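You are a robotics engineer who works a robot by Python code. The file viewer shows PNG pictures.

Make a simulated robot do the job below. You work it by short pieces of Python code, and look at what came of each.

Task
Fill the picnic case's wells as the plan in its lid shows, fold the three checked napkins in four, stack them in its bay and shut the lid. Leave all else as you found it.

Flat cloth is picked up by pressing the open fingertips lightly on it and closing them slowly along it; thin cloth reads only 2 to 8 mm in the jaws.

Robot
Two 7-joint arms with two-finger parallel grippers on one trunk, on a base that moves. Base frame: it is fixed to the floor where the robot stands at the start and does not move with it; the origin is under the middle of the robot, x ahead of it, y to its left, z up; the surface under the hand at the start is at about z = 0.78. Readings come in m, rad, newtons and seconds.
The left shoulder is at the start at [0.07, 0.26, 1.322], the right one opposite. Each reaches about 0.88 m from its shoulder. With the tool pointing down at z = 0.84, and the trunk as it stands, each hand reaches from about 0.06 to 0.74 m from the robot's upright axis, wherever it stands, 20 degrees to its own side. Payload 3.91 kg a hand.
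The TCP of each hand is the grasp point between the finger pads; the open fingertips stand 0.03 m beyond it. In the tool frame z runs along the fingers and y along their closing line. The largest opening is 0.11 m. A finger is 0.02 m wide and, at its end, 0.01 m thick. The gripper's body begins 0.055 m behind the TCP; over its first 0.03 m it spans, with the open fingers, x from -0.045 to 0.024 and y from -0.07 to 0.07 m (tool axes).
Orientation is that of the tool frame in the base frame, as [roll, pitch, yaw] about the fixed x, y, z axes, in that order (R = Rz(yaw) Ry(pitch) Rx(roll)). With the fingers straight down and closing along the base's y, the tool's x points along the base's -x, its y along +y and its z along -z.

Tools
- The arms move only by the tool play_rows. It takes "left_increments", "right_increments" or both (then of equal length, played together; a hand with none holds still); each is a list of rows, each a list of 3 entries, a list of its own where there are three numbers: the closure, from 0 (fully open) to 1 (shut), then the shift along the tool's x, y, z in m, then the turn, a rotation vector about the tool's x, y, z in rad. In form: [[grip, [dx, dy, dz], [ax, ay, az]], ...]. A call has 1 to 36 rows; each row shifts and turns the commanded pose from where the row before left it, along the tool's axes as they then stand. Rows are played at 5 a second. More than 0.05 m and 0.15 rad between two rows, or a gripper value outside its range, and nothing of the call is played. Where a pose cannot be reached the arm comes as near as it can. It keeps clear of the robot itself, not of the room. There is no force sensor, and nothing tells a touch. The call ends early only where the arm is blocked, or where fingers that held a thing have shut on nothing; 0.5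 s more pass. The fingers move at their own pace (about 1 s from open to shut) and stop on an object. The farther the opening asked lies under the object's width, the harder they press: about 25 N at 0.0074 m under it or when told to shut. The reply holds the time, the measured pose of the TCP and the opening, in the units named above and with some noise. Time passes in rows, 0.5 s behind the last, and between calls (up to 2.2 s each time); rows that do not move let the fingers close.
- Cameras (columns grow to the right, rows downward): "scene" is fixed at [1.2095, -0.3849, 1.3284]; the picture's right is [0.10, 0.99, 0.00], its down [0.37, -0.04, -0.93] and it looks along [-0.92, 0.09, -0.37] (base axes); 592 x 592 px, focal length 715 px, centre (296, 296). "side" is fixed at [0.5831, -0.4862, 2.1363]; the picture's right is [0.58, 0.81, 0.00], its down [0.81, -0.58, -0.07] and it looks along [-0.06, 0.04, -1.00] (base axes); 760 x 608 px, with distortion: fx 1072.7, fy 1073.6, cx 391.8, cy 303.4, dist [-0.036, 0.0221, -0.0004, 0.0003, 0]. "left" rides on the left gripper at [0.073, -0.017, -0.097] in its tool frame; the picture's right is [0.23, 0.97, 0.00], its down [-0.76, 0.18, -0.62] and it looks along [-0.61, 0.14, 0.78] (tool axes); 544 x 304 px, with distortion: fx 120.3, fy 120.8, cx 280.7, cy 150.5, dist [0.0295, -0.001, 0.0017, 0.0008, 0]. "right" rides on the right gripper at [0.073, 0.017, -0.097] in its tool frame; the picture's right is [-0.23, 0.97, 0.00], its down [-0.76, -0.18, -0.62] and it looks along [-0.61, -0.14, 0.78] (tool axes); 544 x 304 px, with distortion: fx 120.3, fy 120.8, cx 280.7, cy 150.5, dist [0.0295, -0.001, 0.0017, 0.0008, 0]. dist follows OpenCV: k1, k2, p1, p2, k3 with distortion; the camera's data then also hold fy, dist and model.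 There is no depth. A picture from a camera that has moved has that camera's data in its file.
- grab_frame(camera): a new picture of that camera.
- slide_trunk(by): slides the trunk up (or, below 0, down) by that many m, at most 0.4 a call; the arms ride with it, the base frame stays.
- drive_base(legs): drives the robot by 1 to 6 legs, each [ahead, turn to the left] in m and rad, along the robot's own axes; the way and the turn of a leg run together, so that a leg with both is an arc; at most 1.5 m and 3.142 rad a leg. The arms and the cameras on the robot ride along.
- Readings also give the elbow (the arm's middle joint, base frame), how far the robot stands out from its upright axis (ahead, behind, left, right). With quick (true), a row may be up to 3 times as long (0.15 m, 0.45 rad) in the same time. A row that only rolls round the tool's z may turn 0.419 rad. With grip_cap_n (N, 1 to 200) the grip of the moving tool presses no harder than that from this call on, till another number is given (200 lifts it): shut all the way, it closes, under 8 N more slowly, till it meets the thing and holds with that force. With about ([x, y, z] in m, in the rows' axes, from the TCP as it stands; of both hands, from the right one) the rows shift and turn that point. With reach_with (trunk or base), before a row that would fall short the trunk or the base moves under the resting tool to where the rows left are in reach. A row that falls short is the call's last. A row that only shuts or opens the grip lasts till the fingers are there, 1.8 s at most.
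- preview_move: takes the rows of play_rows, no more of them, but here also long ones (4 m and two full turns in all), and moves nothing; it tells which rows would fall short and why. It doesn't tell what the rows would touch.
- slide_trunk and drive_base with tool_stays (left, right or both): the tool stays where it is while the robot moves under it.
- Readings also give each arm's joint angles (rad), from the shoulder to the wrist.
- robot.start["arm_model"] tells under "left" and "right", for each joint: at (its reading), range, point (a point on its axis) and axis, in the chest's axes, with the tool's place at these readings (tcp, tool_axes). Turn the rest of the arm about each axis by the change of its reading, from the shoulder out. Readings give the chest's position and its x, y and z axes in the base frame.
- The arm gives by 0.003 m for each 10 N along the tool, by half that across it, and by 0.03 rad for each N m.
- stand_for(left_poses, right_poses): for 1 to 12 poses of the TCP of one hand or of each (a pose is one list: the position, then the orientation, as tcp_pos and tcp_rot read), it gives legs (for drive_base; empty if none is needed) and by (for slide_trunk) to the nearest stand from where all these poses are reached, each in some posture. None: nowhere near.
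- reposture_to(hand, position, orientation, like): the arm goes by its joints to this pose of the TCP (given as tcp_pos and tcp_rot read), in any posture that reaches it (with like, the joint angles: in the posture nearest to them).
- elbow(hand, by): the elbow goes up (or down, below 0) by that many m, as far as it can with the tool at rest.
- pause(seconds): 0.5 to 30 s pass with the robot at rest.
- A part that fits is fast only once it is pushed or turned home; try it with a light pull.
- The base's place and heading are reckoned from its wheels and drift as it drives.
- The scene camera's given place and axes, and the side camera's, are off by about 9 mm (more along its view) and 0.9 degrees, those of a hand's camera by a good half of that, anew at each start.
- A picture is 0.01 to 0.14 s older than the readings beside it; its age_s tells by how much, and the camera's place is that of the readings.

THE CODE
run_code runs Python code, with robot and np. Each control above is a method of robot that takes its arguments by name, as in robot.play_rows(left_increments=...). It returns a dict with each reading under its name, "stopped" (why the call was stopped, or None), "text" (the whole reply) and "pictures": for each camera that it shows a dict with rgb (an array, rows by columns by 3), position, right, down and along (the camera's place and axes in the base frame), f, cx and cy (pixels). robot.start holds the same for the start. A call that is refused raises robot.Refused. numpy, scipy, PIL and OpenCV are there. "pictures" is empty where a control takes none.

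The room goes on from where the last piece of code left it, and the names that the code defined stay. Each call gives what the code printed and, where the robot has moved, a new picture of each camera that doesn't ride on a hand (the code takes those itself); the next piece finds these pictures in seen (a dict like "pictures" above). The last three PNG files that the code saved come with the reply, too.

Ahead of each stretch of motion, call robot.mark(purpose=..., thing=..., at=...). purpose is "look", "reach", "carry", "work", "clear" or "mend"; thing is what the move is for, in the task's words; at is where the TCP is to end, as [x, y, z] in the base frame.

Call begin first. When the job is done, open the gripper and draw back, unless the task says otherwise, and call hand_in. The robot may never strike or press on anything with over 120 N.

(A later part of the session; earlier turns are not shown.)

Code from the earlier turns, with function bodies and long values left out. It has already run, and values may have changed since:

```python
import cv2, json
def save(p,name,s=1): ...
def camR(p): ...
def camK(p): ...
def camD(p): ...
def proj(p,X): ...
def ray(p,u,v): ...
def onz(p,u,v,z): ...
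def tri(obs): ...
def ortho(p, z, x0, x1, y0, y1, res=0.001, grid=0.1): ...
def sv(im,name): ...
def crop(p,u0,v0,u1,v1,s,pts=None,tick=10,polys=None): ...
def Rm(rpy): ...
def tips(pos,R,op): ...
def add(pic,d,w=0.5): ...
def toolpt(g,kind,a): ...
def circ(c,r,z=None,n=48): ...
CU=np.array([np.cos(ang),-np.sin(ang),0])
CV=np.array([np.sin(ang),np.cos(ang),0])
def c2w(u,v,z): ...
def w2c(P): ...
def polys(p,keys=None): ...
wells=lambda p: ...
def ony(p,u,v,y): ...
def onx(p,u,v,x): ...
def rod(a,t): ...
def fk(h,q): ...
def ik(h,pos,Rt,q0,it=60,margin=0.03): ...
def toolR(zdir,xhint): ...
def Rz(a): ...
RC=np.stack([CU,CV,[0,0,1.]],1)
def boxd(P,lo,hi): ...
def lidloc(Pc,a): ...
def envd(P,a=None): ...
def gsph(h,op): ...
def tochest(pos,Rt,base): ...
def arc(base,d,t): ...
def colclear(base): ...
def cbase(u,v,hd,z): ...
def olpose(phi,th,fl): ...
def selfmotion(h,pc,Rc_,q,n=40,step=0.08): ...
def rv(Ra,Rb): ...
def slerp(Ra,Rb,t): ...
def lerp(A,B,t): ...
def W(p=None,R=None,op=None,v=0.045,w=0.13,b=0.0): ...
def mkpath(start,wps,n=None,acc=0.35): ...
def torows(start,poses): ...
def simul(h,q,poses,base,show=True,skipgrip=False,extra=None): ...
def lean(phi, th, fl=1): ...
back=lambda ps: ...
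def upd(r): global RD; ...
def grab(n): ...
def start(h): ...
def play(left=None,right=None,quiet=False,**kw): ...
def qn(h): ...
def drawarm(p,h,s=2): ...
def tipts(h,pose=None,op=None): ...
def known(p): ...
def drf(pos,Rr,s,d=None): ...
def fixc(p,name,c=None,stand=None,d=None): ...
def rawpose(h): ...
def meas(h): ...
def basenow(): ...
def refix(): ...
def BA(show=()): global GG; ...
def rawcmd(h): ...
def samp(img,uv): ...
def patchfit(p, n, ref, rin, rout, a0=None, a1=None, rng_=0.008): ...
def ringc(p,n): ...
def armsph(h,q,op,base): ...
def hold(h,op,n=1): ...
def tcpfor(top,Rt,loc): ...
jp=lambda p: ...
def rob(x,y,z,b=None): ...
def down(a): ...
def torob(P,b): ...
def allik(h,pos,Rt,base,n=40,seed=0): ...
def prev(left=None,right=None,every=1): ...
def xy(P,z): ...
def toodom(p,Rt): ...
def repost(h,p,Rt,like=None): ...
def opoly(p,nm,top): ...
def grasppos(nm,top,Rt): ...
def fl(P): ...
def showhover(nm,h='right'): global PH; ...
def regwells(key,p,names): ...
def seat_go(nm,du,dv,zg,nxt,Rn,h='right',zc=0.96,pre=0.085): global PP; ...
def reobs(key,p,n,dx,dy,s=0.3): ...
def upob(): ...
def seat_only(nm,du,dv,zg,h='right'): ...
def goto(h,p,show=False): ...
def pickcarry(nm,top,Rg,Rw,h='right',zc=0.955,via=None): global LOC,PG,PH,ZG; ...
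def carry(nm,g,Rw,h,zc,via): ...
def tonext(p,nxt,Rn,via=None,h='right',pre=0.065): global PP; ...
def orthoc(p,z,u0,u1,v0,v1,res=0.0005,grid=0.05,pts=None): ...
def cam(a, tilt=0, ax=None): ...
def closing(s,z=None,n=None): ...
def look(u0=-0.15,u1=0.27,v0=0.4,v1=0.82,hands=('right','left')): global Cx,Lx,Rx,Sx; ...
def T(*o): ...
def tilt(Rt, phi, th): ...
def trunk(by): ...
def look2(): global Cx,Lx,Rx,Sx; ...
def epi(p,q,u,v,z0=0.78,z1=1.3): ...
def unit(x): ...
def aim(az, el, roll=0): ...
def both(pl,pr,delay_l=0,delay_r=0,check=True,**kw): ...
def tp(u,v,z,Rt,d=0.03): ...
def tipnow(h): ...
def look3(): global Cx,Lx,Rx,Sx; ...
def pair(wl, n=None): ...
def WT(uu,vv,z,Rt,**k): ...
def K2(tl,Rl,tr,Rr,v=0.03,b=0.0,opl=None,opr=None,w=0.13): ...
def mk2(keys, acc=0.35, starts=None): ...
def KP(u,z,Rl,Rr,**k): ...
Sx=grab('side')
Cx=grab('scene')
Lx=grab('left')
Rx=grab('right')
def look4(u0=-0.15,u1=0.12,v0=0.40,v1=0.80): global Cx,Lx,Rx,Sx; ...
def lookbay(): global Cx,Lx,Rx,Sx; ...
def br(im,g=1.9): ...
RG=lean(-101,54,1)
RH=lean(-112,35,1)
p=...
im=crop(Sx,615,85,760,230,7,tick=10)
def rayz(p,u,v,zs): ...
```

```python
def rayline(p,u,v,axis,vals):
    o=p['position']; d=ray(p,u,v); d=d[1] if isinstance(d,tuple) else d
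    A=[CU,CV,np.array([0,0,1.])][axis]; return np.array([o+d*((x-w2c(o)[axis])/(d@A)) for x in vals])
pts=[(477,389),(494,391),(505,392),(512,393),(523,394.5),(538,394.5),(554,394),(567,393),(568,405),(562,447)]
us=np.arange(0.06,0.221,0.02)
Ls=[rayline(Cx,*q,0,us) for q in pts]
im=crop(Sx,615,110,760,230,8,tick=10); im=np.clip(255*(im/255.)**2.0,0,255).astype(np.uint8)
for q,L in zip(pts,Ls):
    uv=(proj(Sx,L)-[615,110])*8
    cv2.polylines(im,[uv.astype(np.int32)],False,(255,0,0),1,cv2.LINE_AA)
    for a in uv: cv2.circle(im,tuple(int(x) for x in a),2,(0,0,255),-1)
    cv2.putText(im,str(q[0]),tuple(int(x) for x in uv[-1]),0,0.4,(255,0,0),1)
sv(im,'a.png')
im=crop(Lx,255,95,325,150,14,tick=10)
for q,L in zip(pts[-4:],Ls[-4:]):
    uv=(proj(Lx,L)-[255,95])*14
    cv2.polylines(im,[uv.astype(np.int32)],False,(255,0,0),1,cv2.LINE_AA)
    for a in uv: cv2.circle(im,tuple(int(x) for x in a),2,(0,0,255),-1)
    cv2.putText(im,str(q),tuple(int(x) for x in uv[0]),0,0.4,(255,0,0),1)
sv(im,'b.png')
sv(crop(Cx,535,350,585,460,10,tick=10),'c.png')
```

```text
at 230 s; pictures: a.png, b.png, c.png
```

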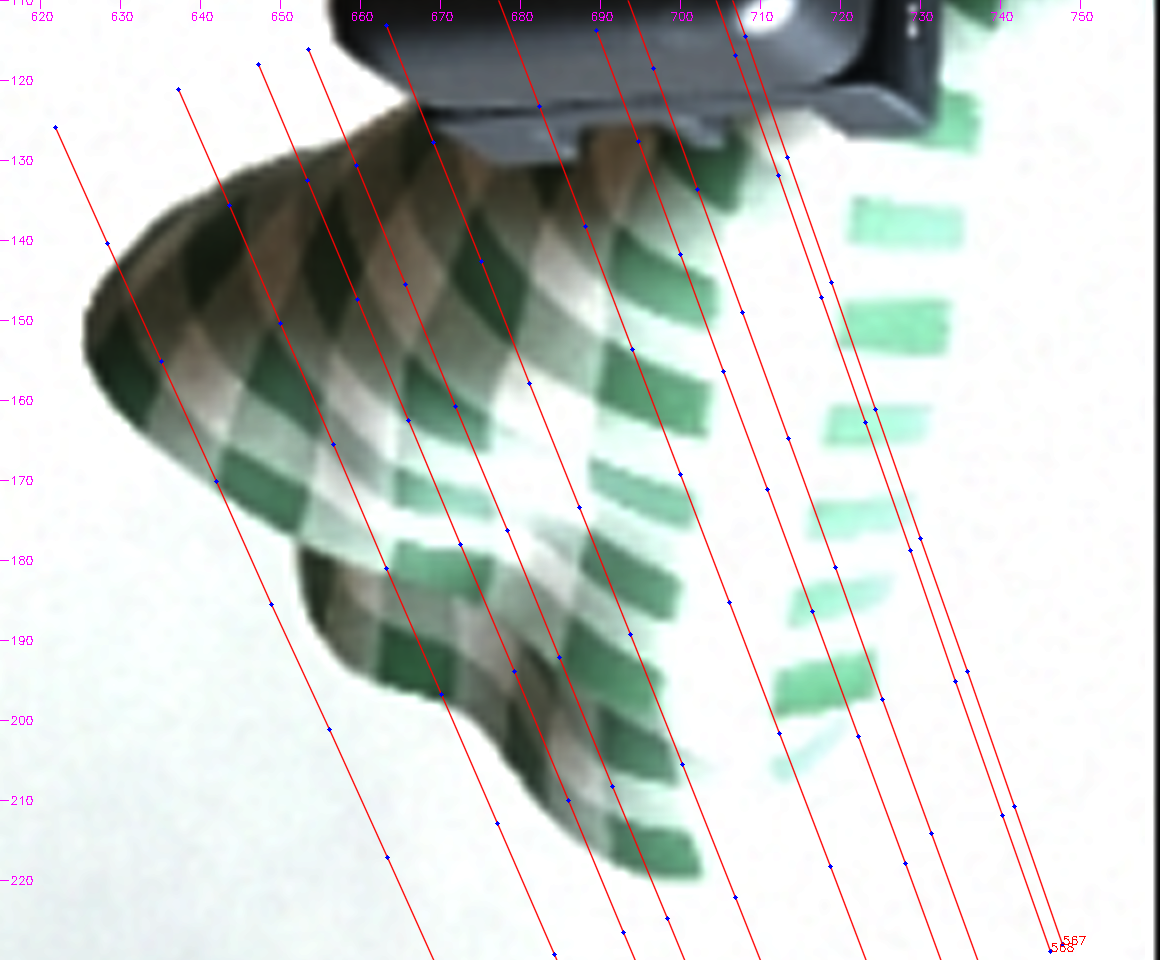

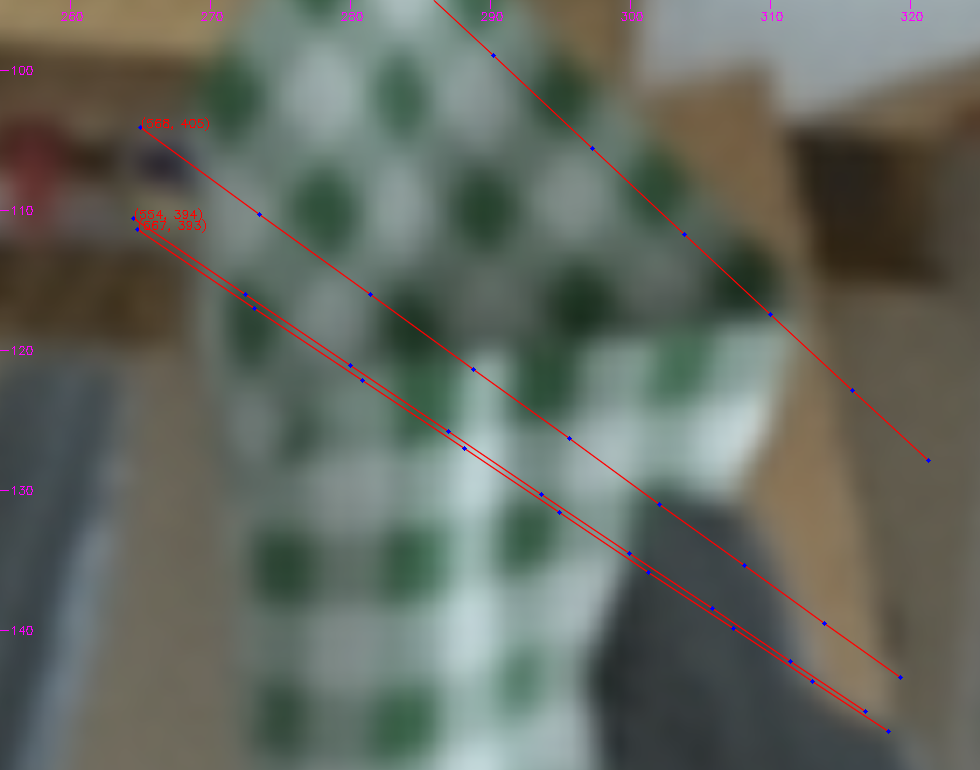

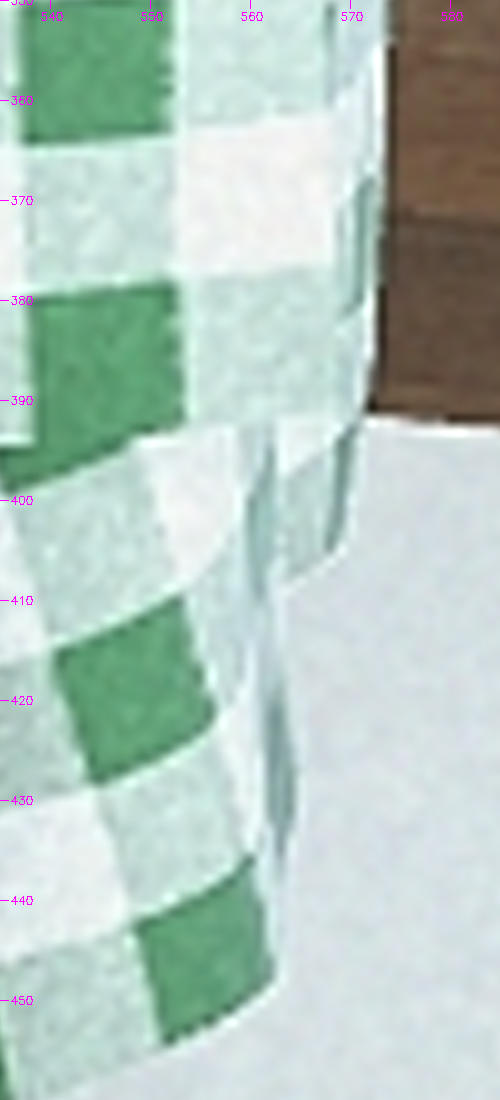

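```python
RH2=tilt(cam(-15),-130,25)
p=mkpath(start('right'),[WT(0.07,0.575,1.215,RH2,v=0.02,w=0.11)])
robot.mark(purpose='work',thing='green checked napkin',at=fl(p[-1][0]))
goto('right',p+[p[-1]]*2,show=False)
def lookh():
    global Sx,Cx,Lx,Rx
    Sx=grab('side'); Cx=grab('scene'); Lx=grab('left'); Rx=grab('right')
    im=crop(Sx,600,30,760,230,5,tick=10); im=np.clip(255*(im/255.)**2.0,0,255).astype(np.uint8)
    sv(np.hstack([im,crop(Cx,452,290,592,490,5,tick=10)]),'a.png')
    sv(crop(Lx,205,50,365,190,8,tick=10),'b.png')
lookh()
```

```text
right n=17 maxerr 0.0002 dq 0.14 lid 0.284 case 0.409 table 0.426 arm 0.352 jm 0.31
right at [ 0.5014 -0.0949  1.2436] case [0.0627 0.5639 1.2436] err mm [ 0.4 -1.5  1.4] rot [-0.002 -0.004 -0.001] op 0.0017 q [1.887, 0.197, -1.749, 2.044, -1.157, -0.175, 0.731] elbow [0.07 0.26 1.54] chest z 1.4261
at 233 s; pictures: scene, side, a.png, b.png
```

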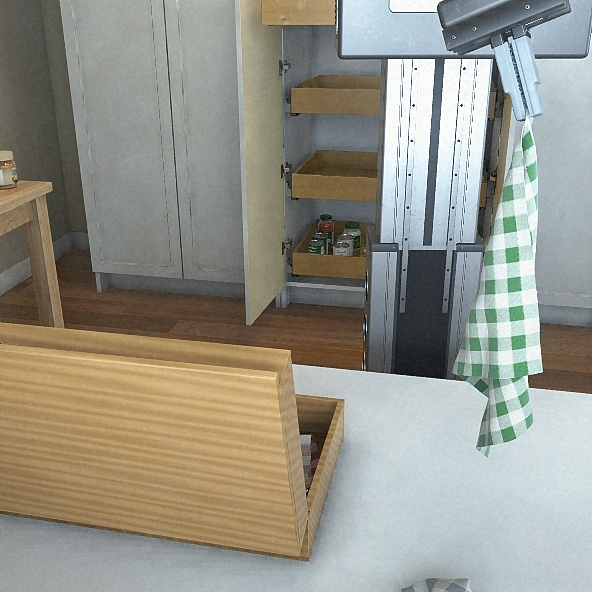

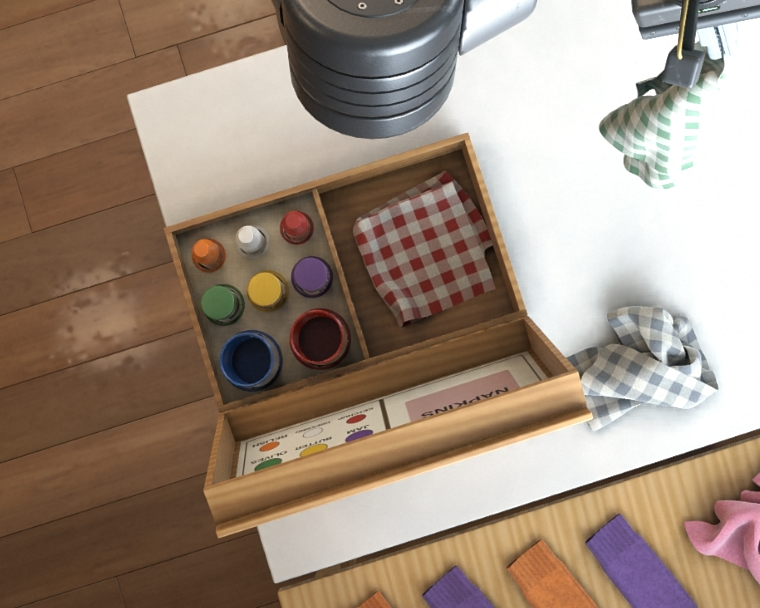

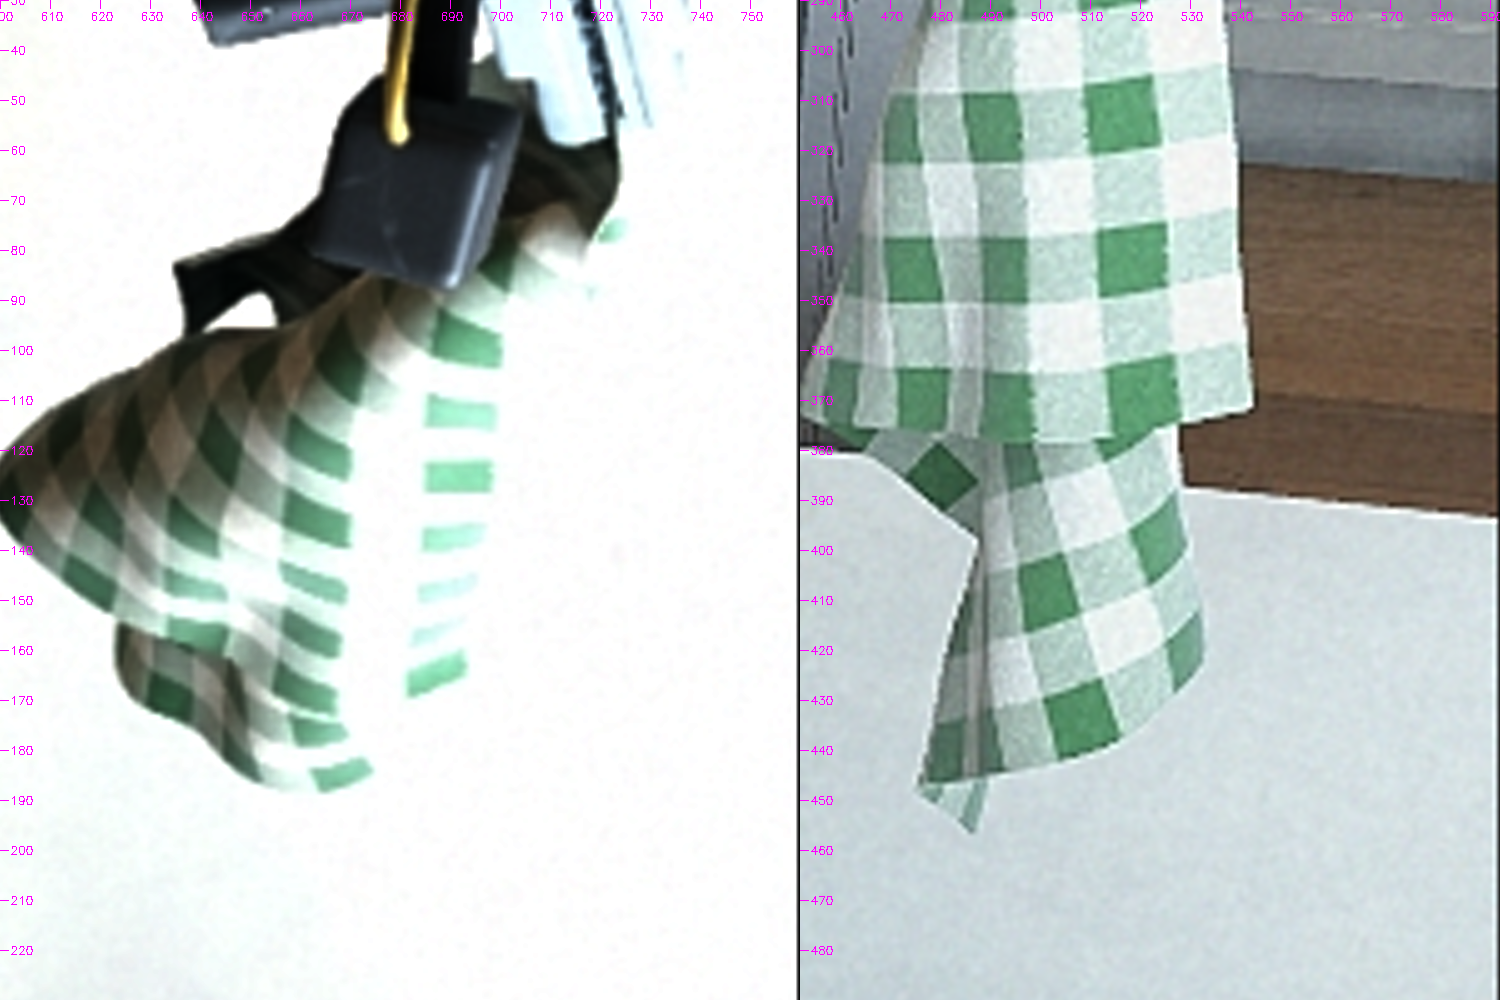

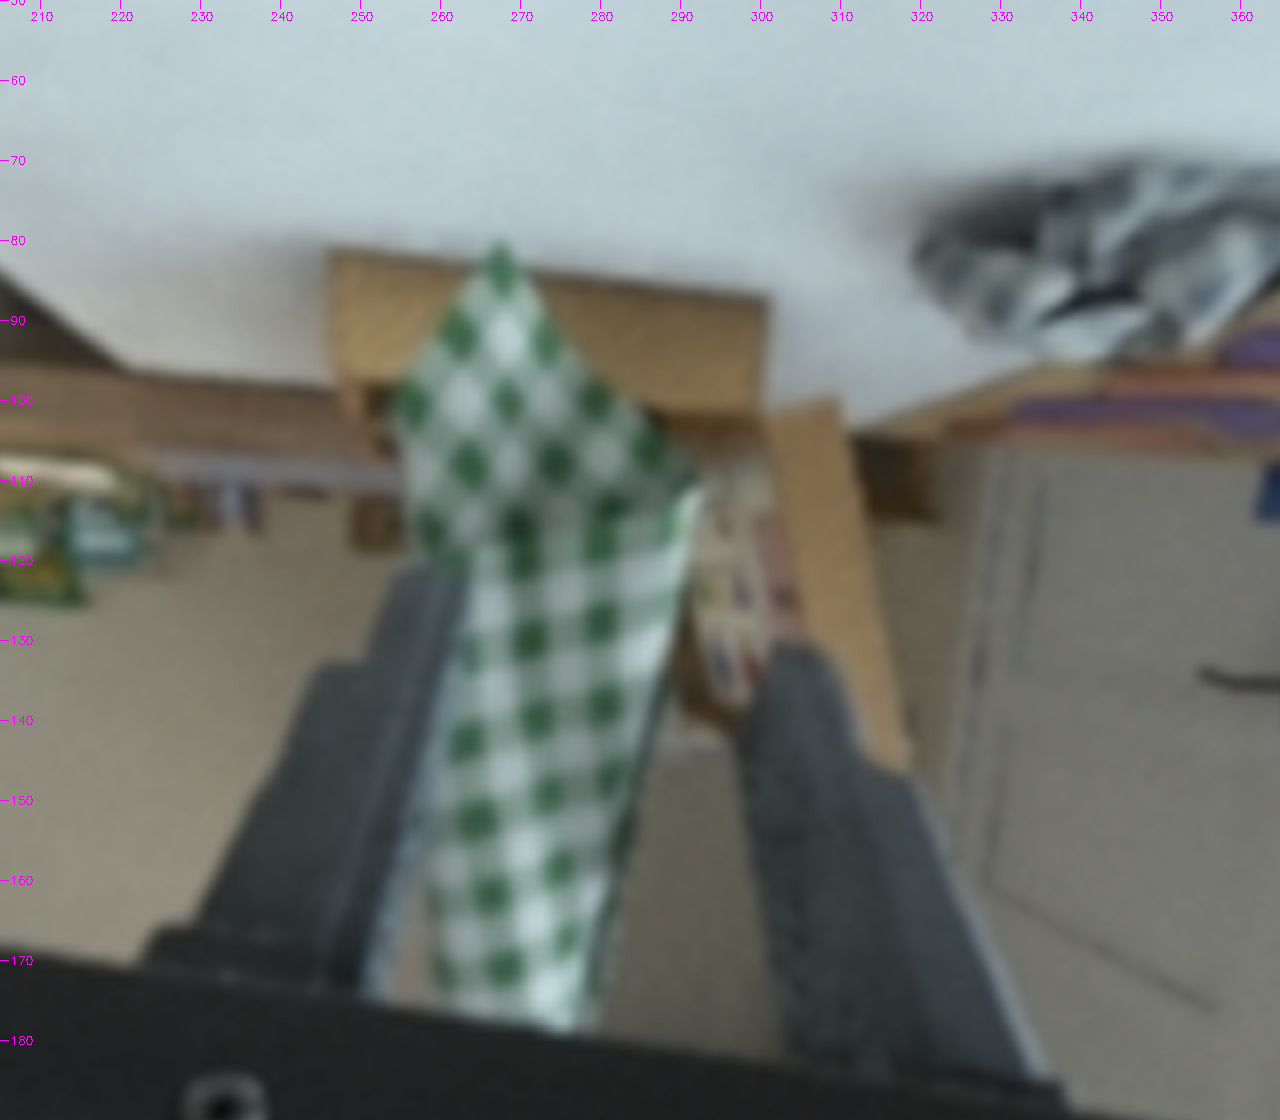

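```python
lookh()
a=T((Sx,681.5,169.5),(Cx,514.5,377.5)); b=T((Sx,693.5,165),(Cx,528,374.5))
P_=rayline(Cx,542.5,371.5,0,[w2c(b)[0]-0.002])[0]; print('P',np.round(w2c(P_),4),np.round(proj(Lx,P_),1),np.round(proj(Sx,P_),1))
a2=T((Sx,682.5,160),(Cx,512,350)); b2=T((Sx,694.5,154),(Cx,526,348))
print('flute'); T((Sx,674.5,184),(Lx,293,111)); T((Cx,532.5,422),(Lx,293,111))
sv(crop(Lx,265,100,305,160,16,tick=5,pts=[proj(Lx,P_),proj(Lx,b),proj(Lx,a)]),'b.png')
```

```text
[0.1355 0.5818 0.9684] [[0.1, -0.0], [-0.1, 0.0]]
[0.1352 0.5945 0.9732] [[0.0, -0.0], [-0.1, 0.0]]
P [0.1332 0.6082 0.9771] [289.6 137.2] [705.8 158.8]
[0.129  0.5772 0.996 ] [[-0.3, 0.1], [0.3, -0.1]]
[0.1271 0.5906 0.9987] [[-0.3, 0.1], [0.4, -0.1]]
flute
[0.1429 0.589  0.904 ] [[0.4, 0.5], [-0.3, -0.0]]
[0.1346 0.6073 0.9112] [[1.2, 6.0], [-1.5, 1.9]]
at 234 s; pictures: a.png, b.png
```

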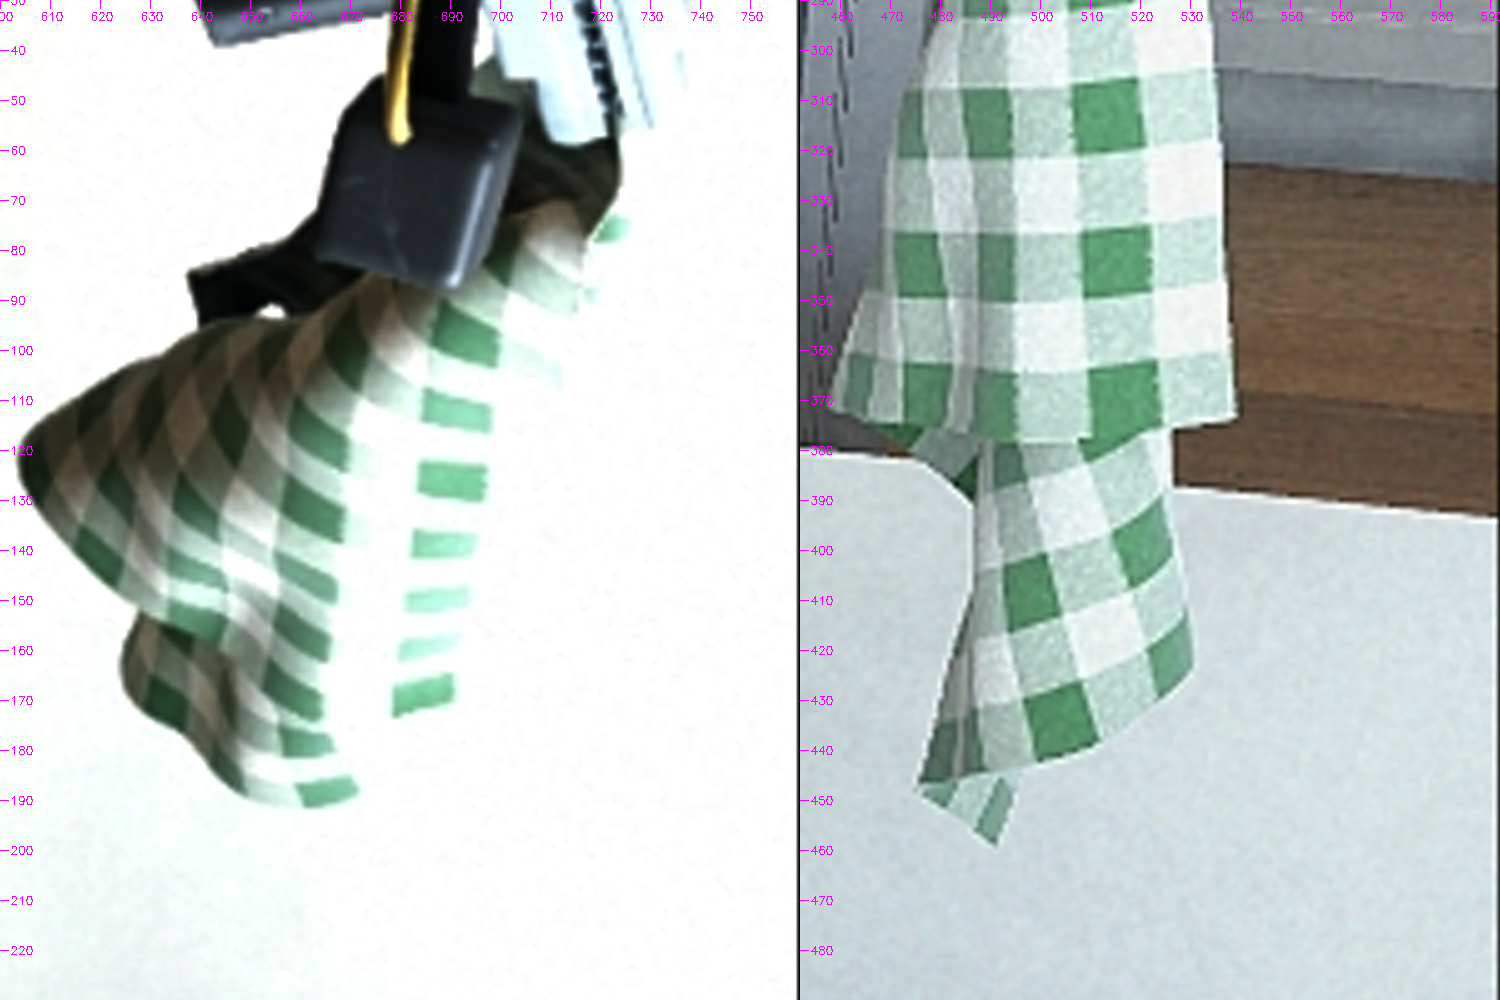

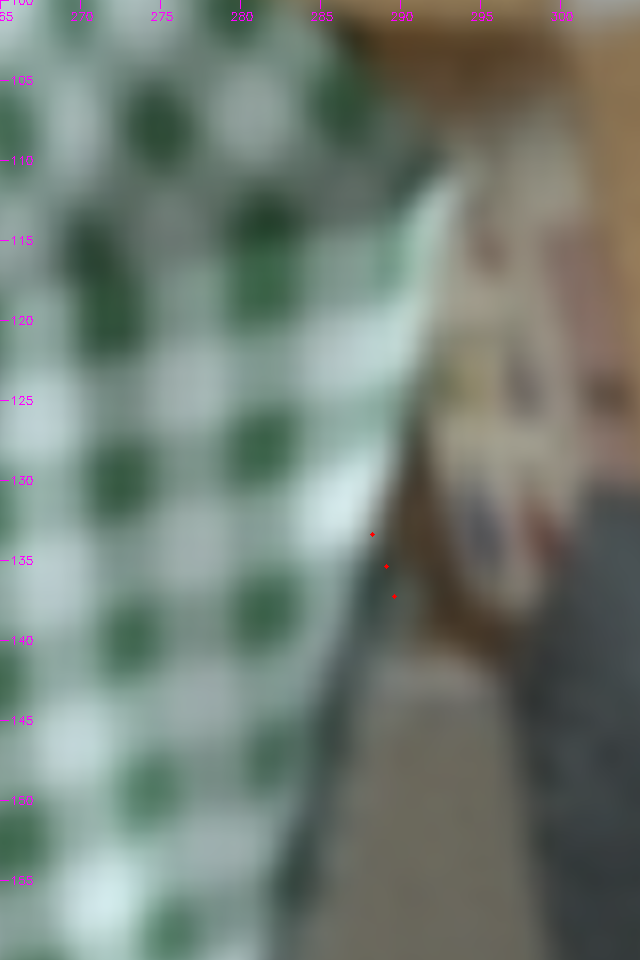

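```python
lookh(); sv(np.hstack([crop(Lx,255,100,305,160,16,tick=5),crop(Cx,490,330,550,410,12,tick=5)]),'b.png')
```

```text
at 234 s; pictures: a.png, b.png
```

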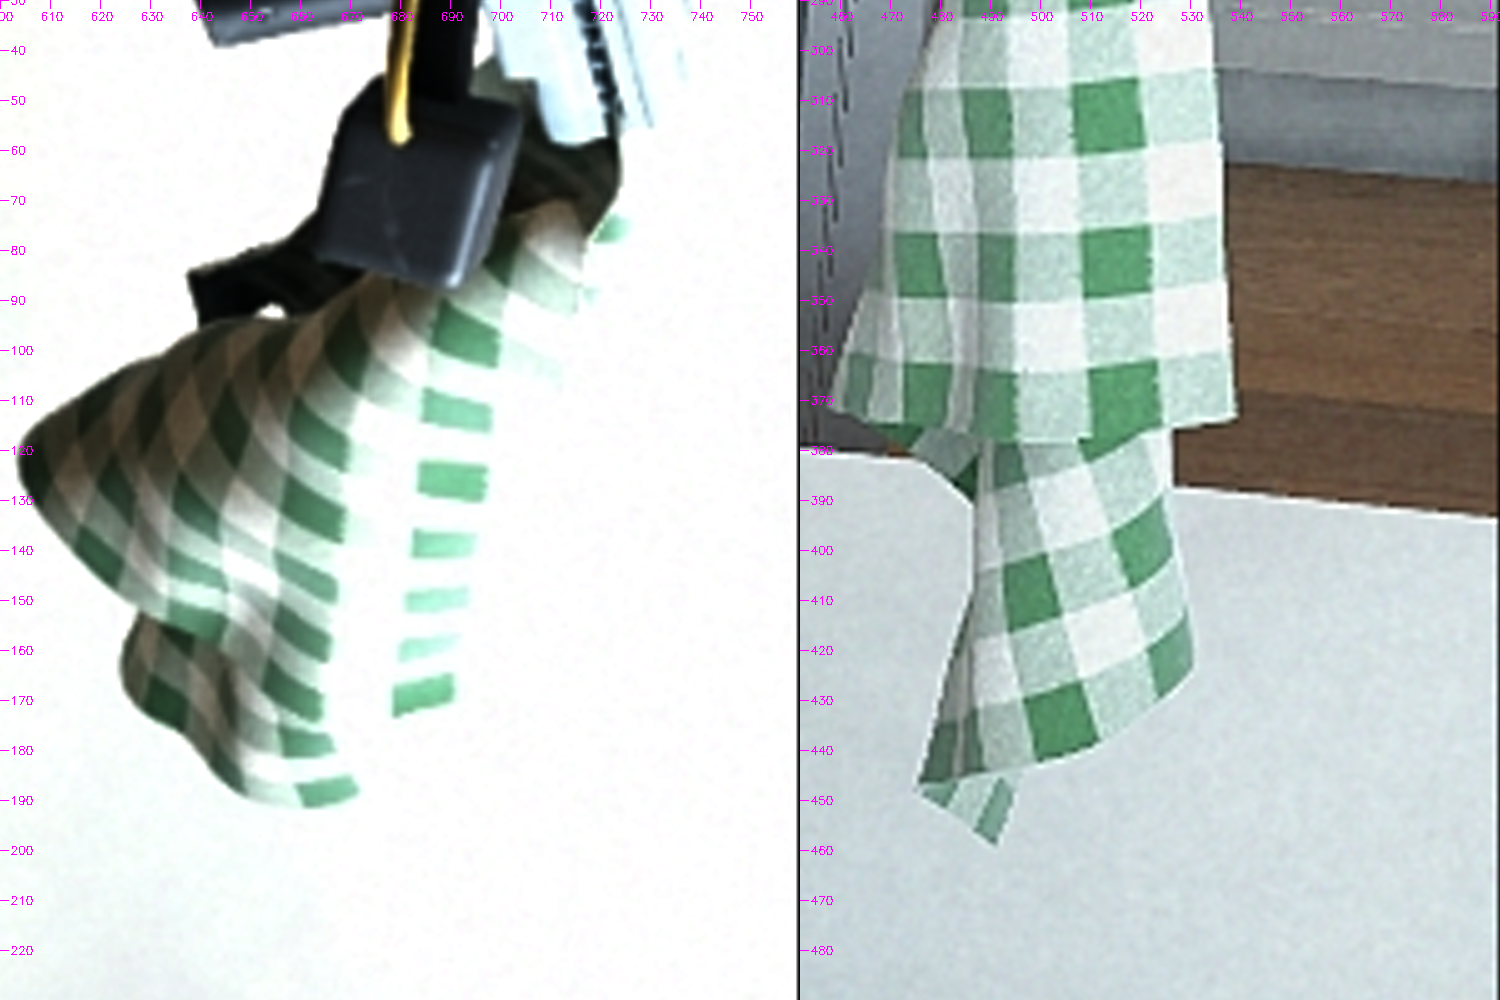

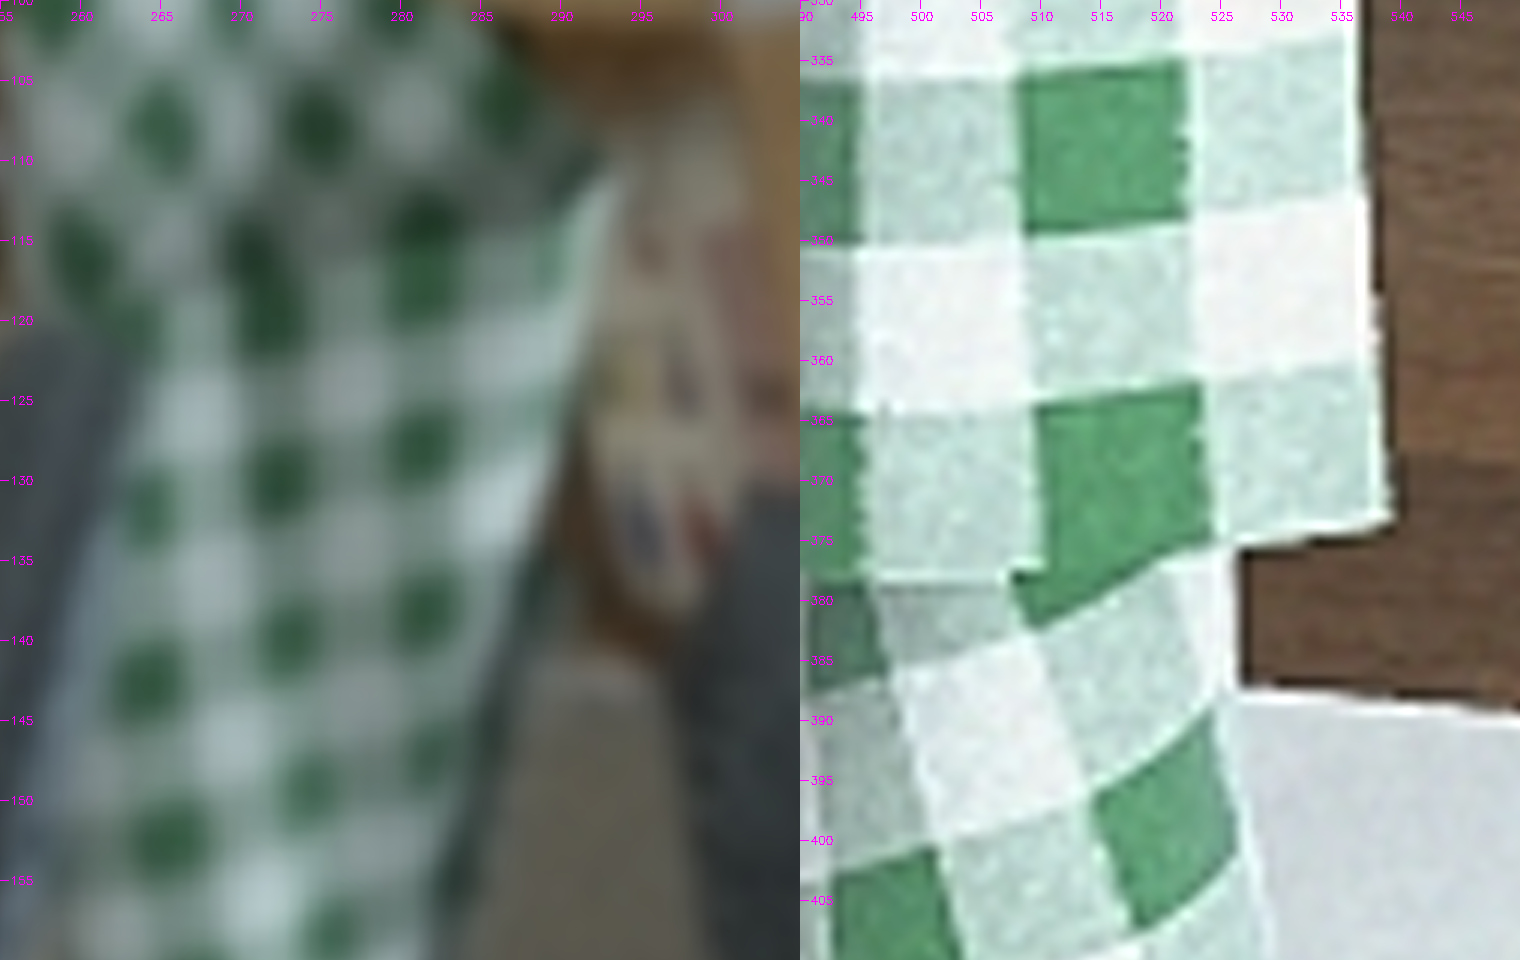

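```python
a=T((Sx,678.3,173.5),(Cx,510.5,377.7)); b=T((Sx,691,170),(Cx,524.5,375.7))
P_=rayline(Cx,539.3,373.3,0,[w2c(b)[0]-0.001])[0]; print(np.round(w2c(P_),4), 'scene cam',np.round(w2c(Cx['position']),3))
for rl in (165,195):
    R_=aim(-80,-3,rl); print(rl,np.round(RC.T@R_,2).T.tolist())
RL2=aim(-80,-3,195) if (RC.T@aim(-80,-3,195))[0,1]*(RC.T@aim(-80,-3,195))[2,1]>0 else aim(-80,-3,165)
dL=RC.T@RL2[:,2]; TL=w2c(P_)+[0.004,0,0.008]+0.015*dL
pl=mkpath(start('left'),[WT(*(TL-0.10*dL),RL2,op=0.028,v=0.03,b=0.03),WT(*(TL-0.05*dL),RL2,v=0.02)])
pf=mkpath(pl[-1],[WT(*TL,RL2,v=0.012)])
simul('left',qn('left'),pl+pf,basenow(),show=True); print(prev(left=pl+pf))
```

```text
[0.1387 0.5773 0.9693] [[0.5, -0.2], [-0.5, 0.1]]
[0.1397 0.5903 0.9736] [[0.4, -0.2], [-0.5, 0.1]]
[0.1387 0.6046 0.9775] scene cam [0.806 0.507 1.325]
165 [[-0.26, 0.0, -0.96], [0.95, 0.18, -0.26], [0.17, -0.98, -0.05]]
195 [[0.25, 0.09, -0.96], [0.95, 0.15, 0.26], [0.17, -0.98, -0.05]]
0 [0.071 0.816 0.966] [ 0.99  0.68 -1.71  1.   -0.39  0.98  0.38] [0.    0.025 0.432 0.41  0.152 0.235 0.855]
3 [0.109 0.743 0.985] [ 0.91  0.5  -1.58  0.83 -0.29  1.15  0.4 ] [0.    0.073 0.356 0.348 0.118 0.181 0.797]
6 [0.129 0.68  0.99 ] [ 0.88  0.37 -1.52  0.75 -0.25  1.16  0.41] [0.    0.031 0.291 0.293 0.113 0.156 0.714]
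9 [0.135 0.649 0.988] [ 0.88  0.32 -1.51  0.75 -0.24  1.11  0.41] [0.    0.017 0.26  0.265 0.112 0.153 0.711]
12 [0.14  0.619 0.986] [ 0.87  0.27 -1.51  0.73 -0.24  1.08  0.41] [0.    0.016 0.232 0.239 0.11  0.152 0.669]
left n=13 maxerr 0.0001 dq 0.07 lid 0.232 case 0.239 table 0.110 arm 0.152 jm 0.67
every row is in reach
at 234 s; pictures: scene, side
```

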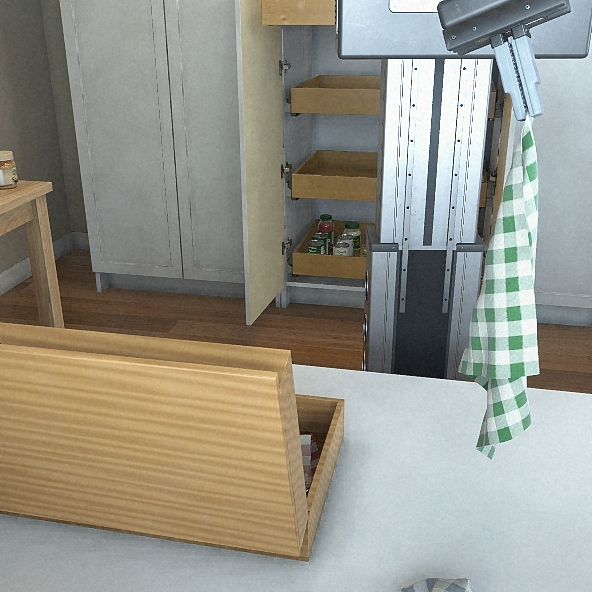

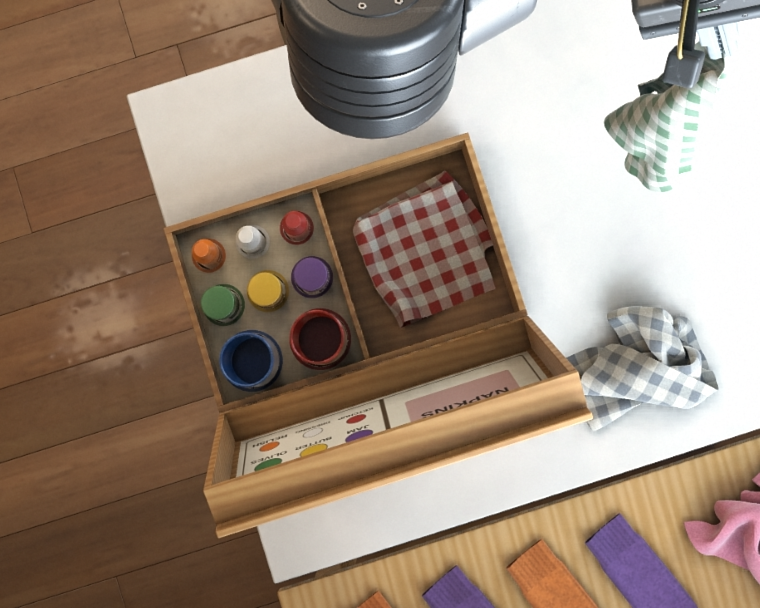

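```python
RL2=aim(-84,-3,195); dL=RC.T@RL2[:,2]; TL=w2c(P_)+[0.0,0,0.008]+0.015*dL
pl=mkpath(start('left'),[WT(*(TL-0.10*dL),RL2,op=0.028,v=0.03,b=0.03),WT(*(TL-0.045*dL),RL2,v=0.02)])
robot.mark(purpose='reach',thing='green checked napkin',at=fl(tp(*TL,RL2)))
goto('left',pl)
def lookh():
    global Sx,Cx,Lx,Rx
    Sx=grab('side'); Cx=grab('scene'); Lx=grab('left'); Rx=grab('right')
    im=crop(Sx,600,30,760,230,5,tick=10); im=np.clip(255*(im/255.)**2.0,0,255).astype(np.uint8)
    sv(np.hstack([im,crop(Cx,452,290,592,490,5,tick=10)]),'a.png')
    sv(crop(Lx,205,30,365,190,7,tick=10),'b.png')
lookh()
```

```text
left n=9 maxerr 0.0002 dq 0.11 lid 0.274 case 0.279 table 0.112 arm 0.154 jm 0.57
left at [ 0.5989 -0.0212  0.9894] case [0.1324 0.6643 0.9894] err mm [0.  0.1 0.7] rot [ 0.003  0.001 -0.002] op 0.0287 q [0.92, 0.288, -1.587, 0.623, -0.278, 1.264, 0.387] elbow [-0.12  0.88  1.2 ] chest z 1.4261
at 236 s; pictures: scene, side, a.png, b.png
```

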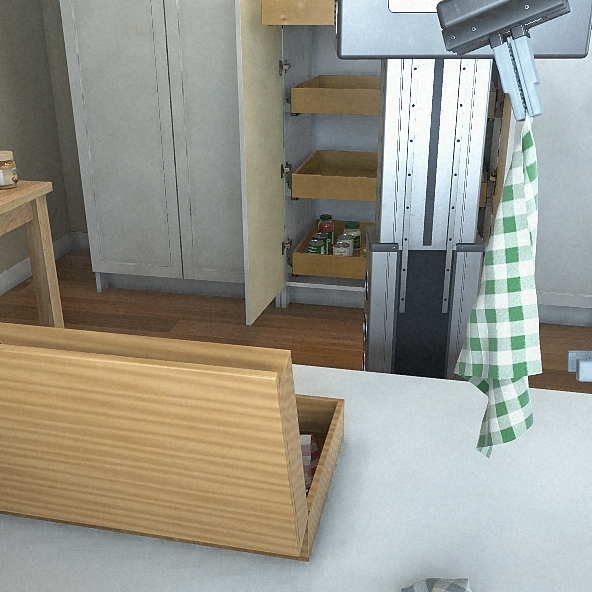

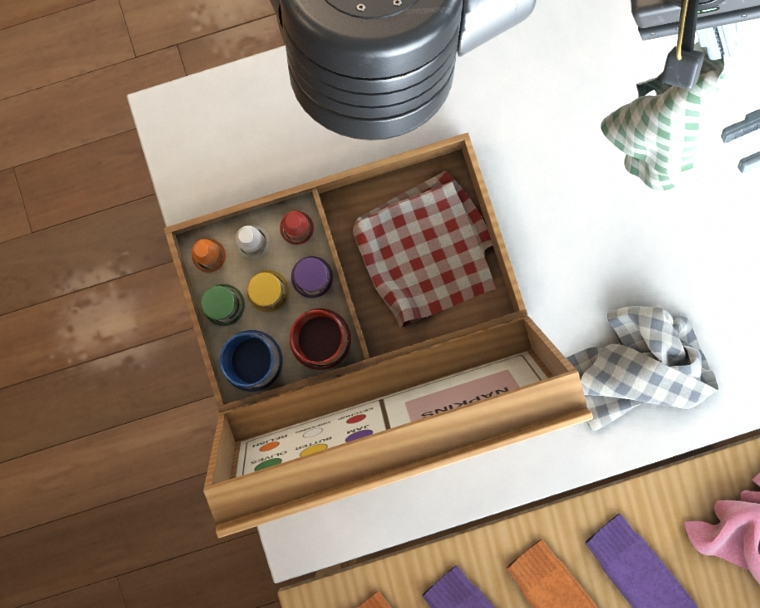

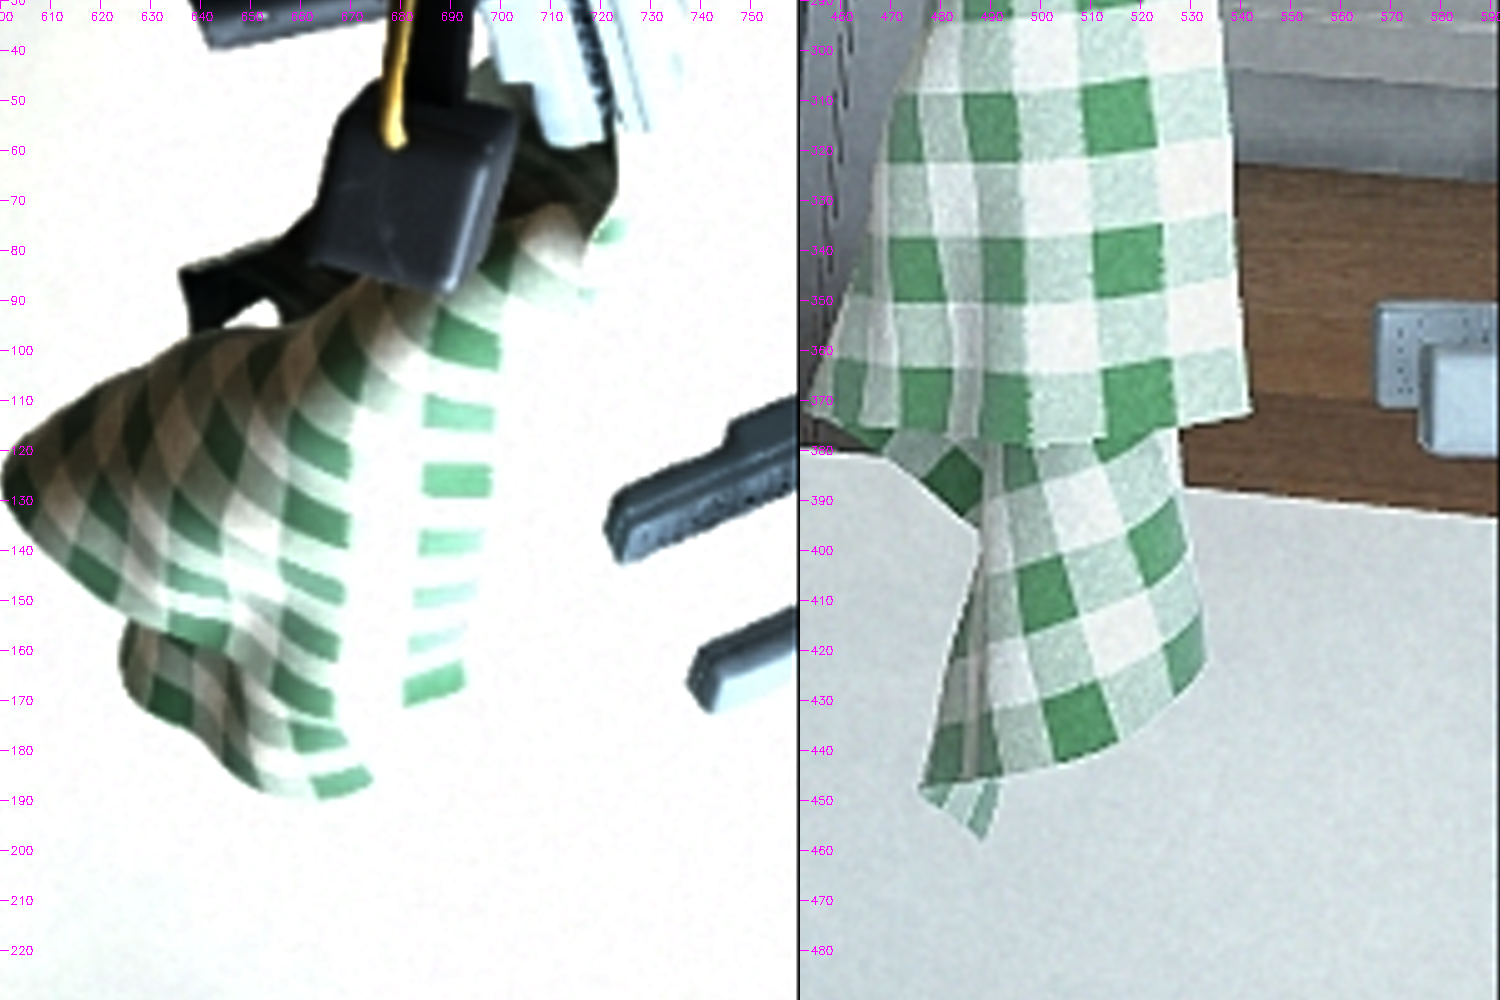

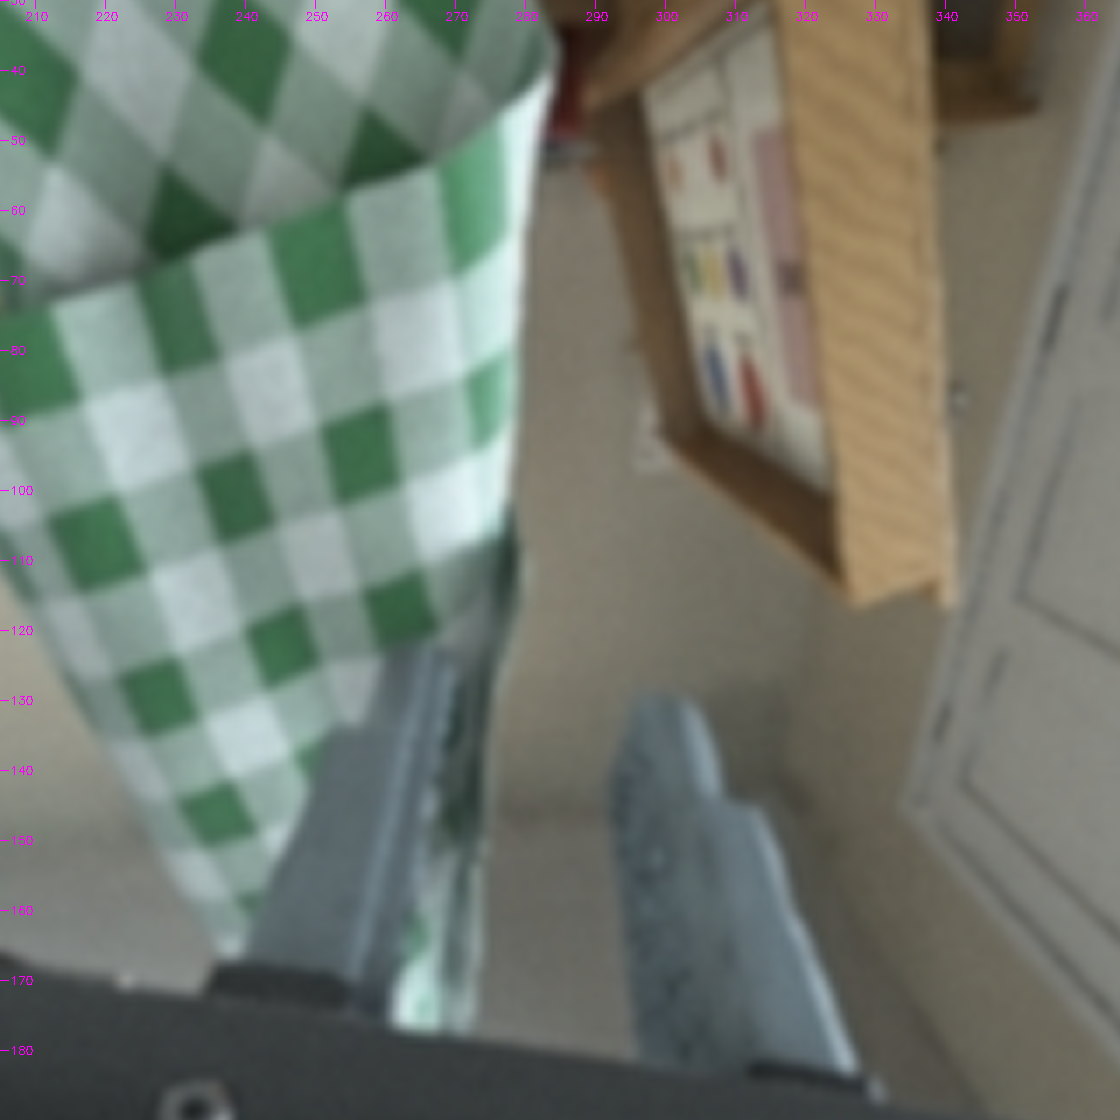

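```python
TL=np.array([0.139,0.591,0.9835])
p=mkpath(start('left'),[WT(*TL,RL2,v=0.014)])
p+=[(p[-1][0],RL2,o) for o in (0.016,0.0,0.0)]
play(left=p); lookh()
```

```text
left at [ 0.5884 -0.0632  0.9857] case [0.1355 0.6211 0.9857] err mm [-0.3  0.4  0.6] rot [ 0.005  0.001 -0.002] op 0.0017 q [0.904, 0.229, -1.567, 0.634, -0.278, 1.189, 0.387] elbow [-0.11  0.86  1.19] chest z 1.4261
at 238 s; pictures: scene, side, a.png, b.png
```

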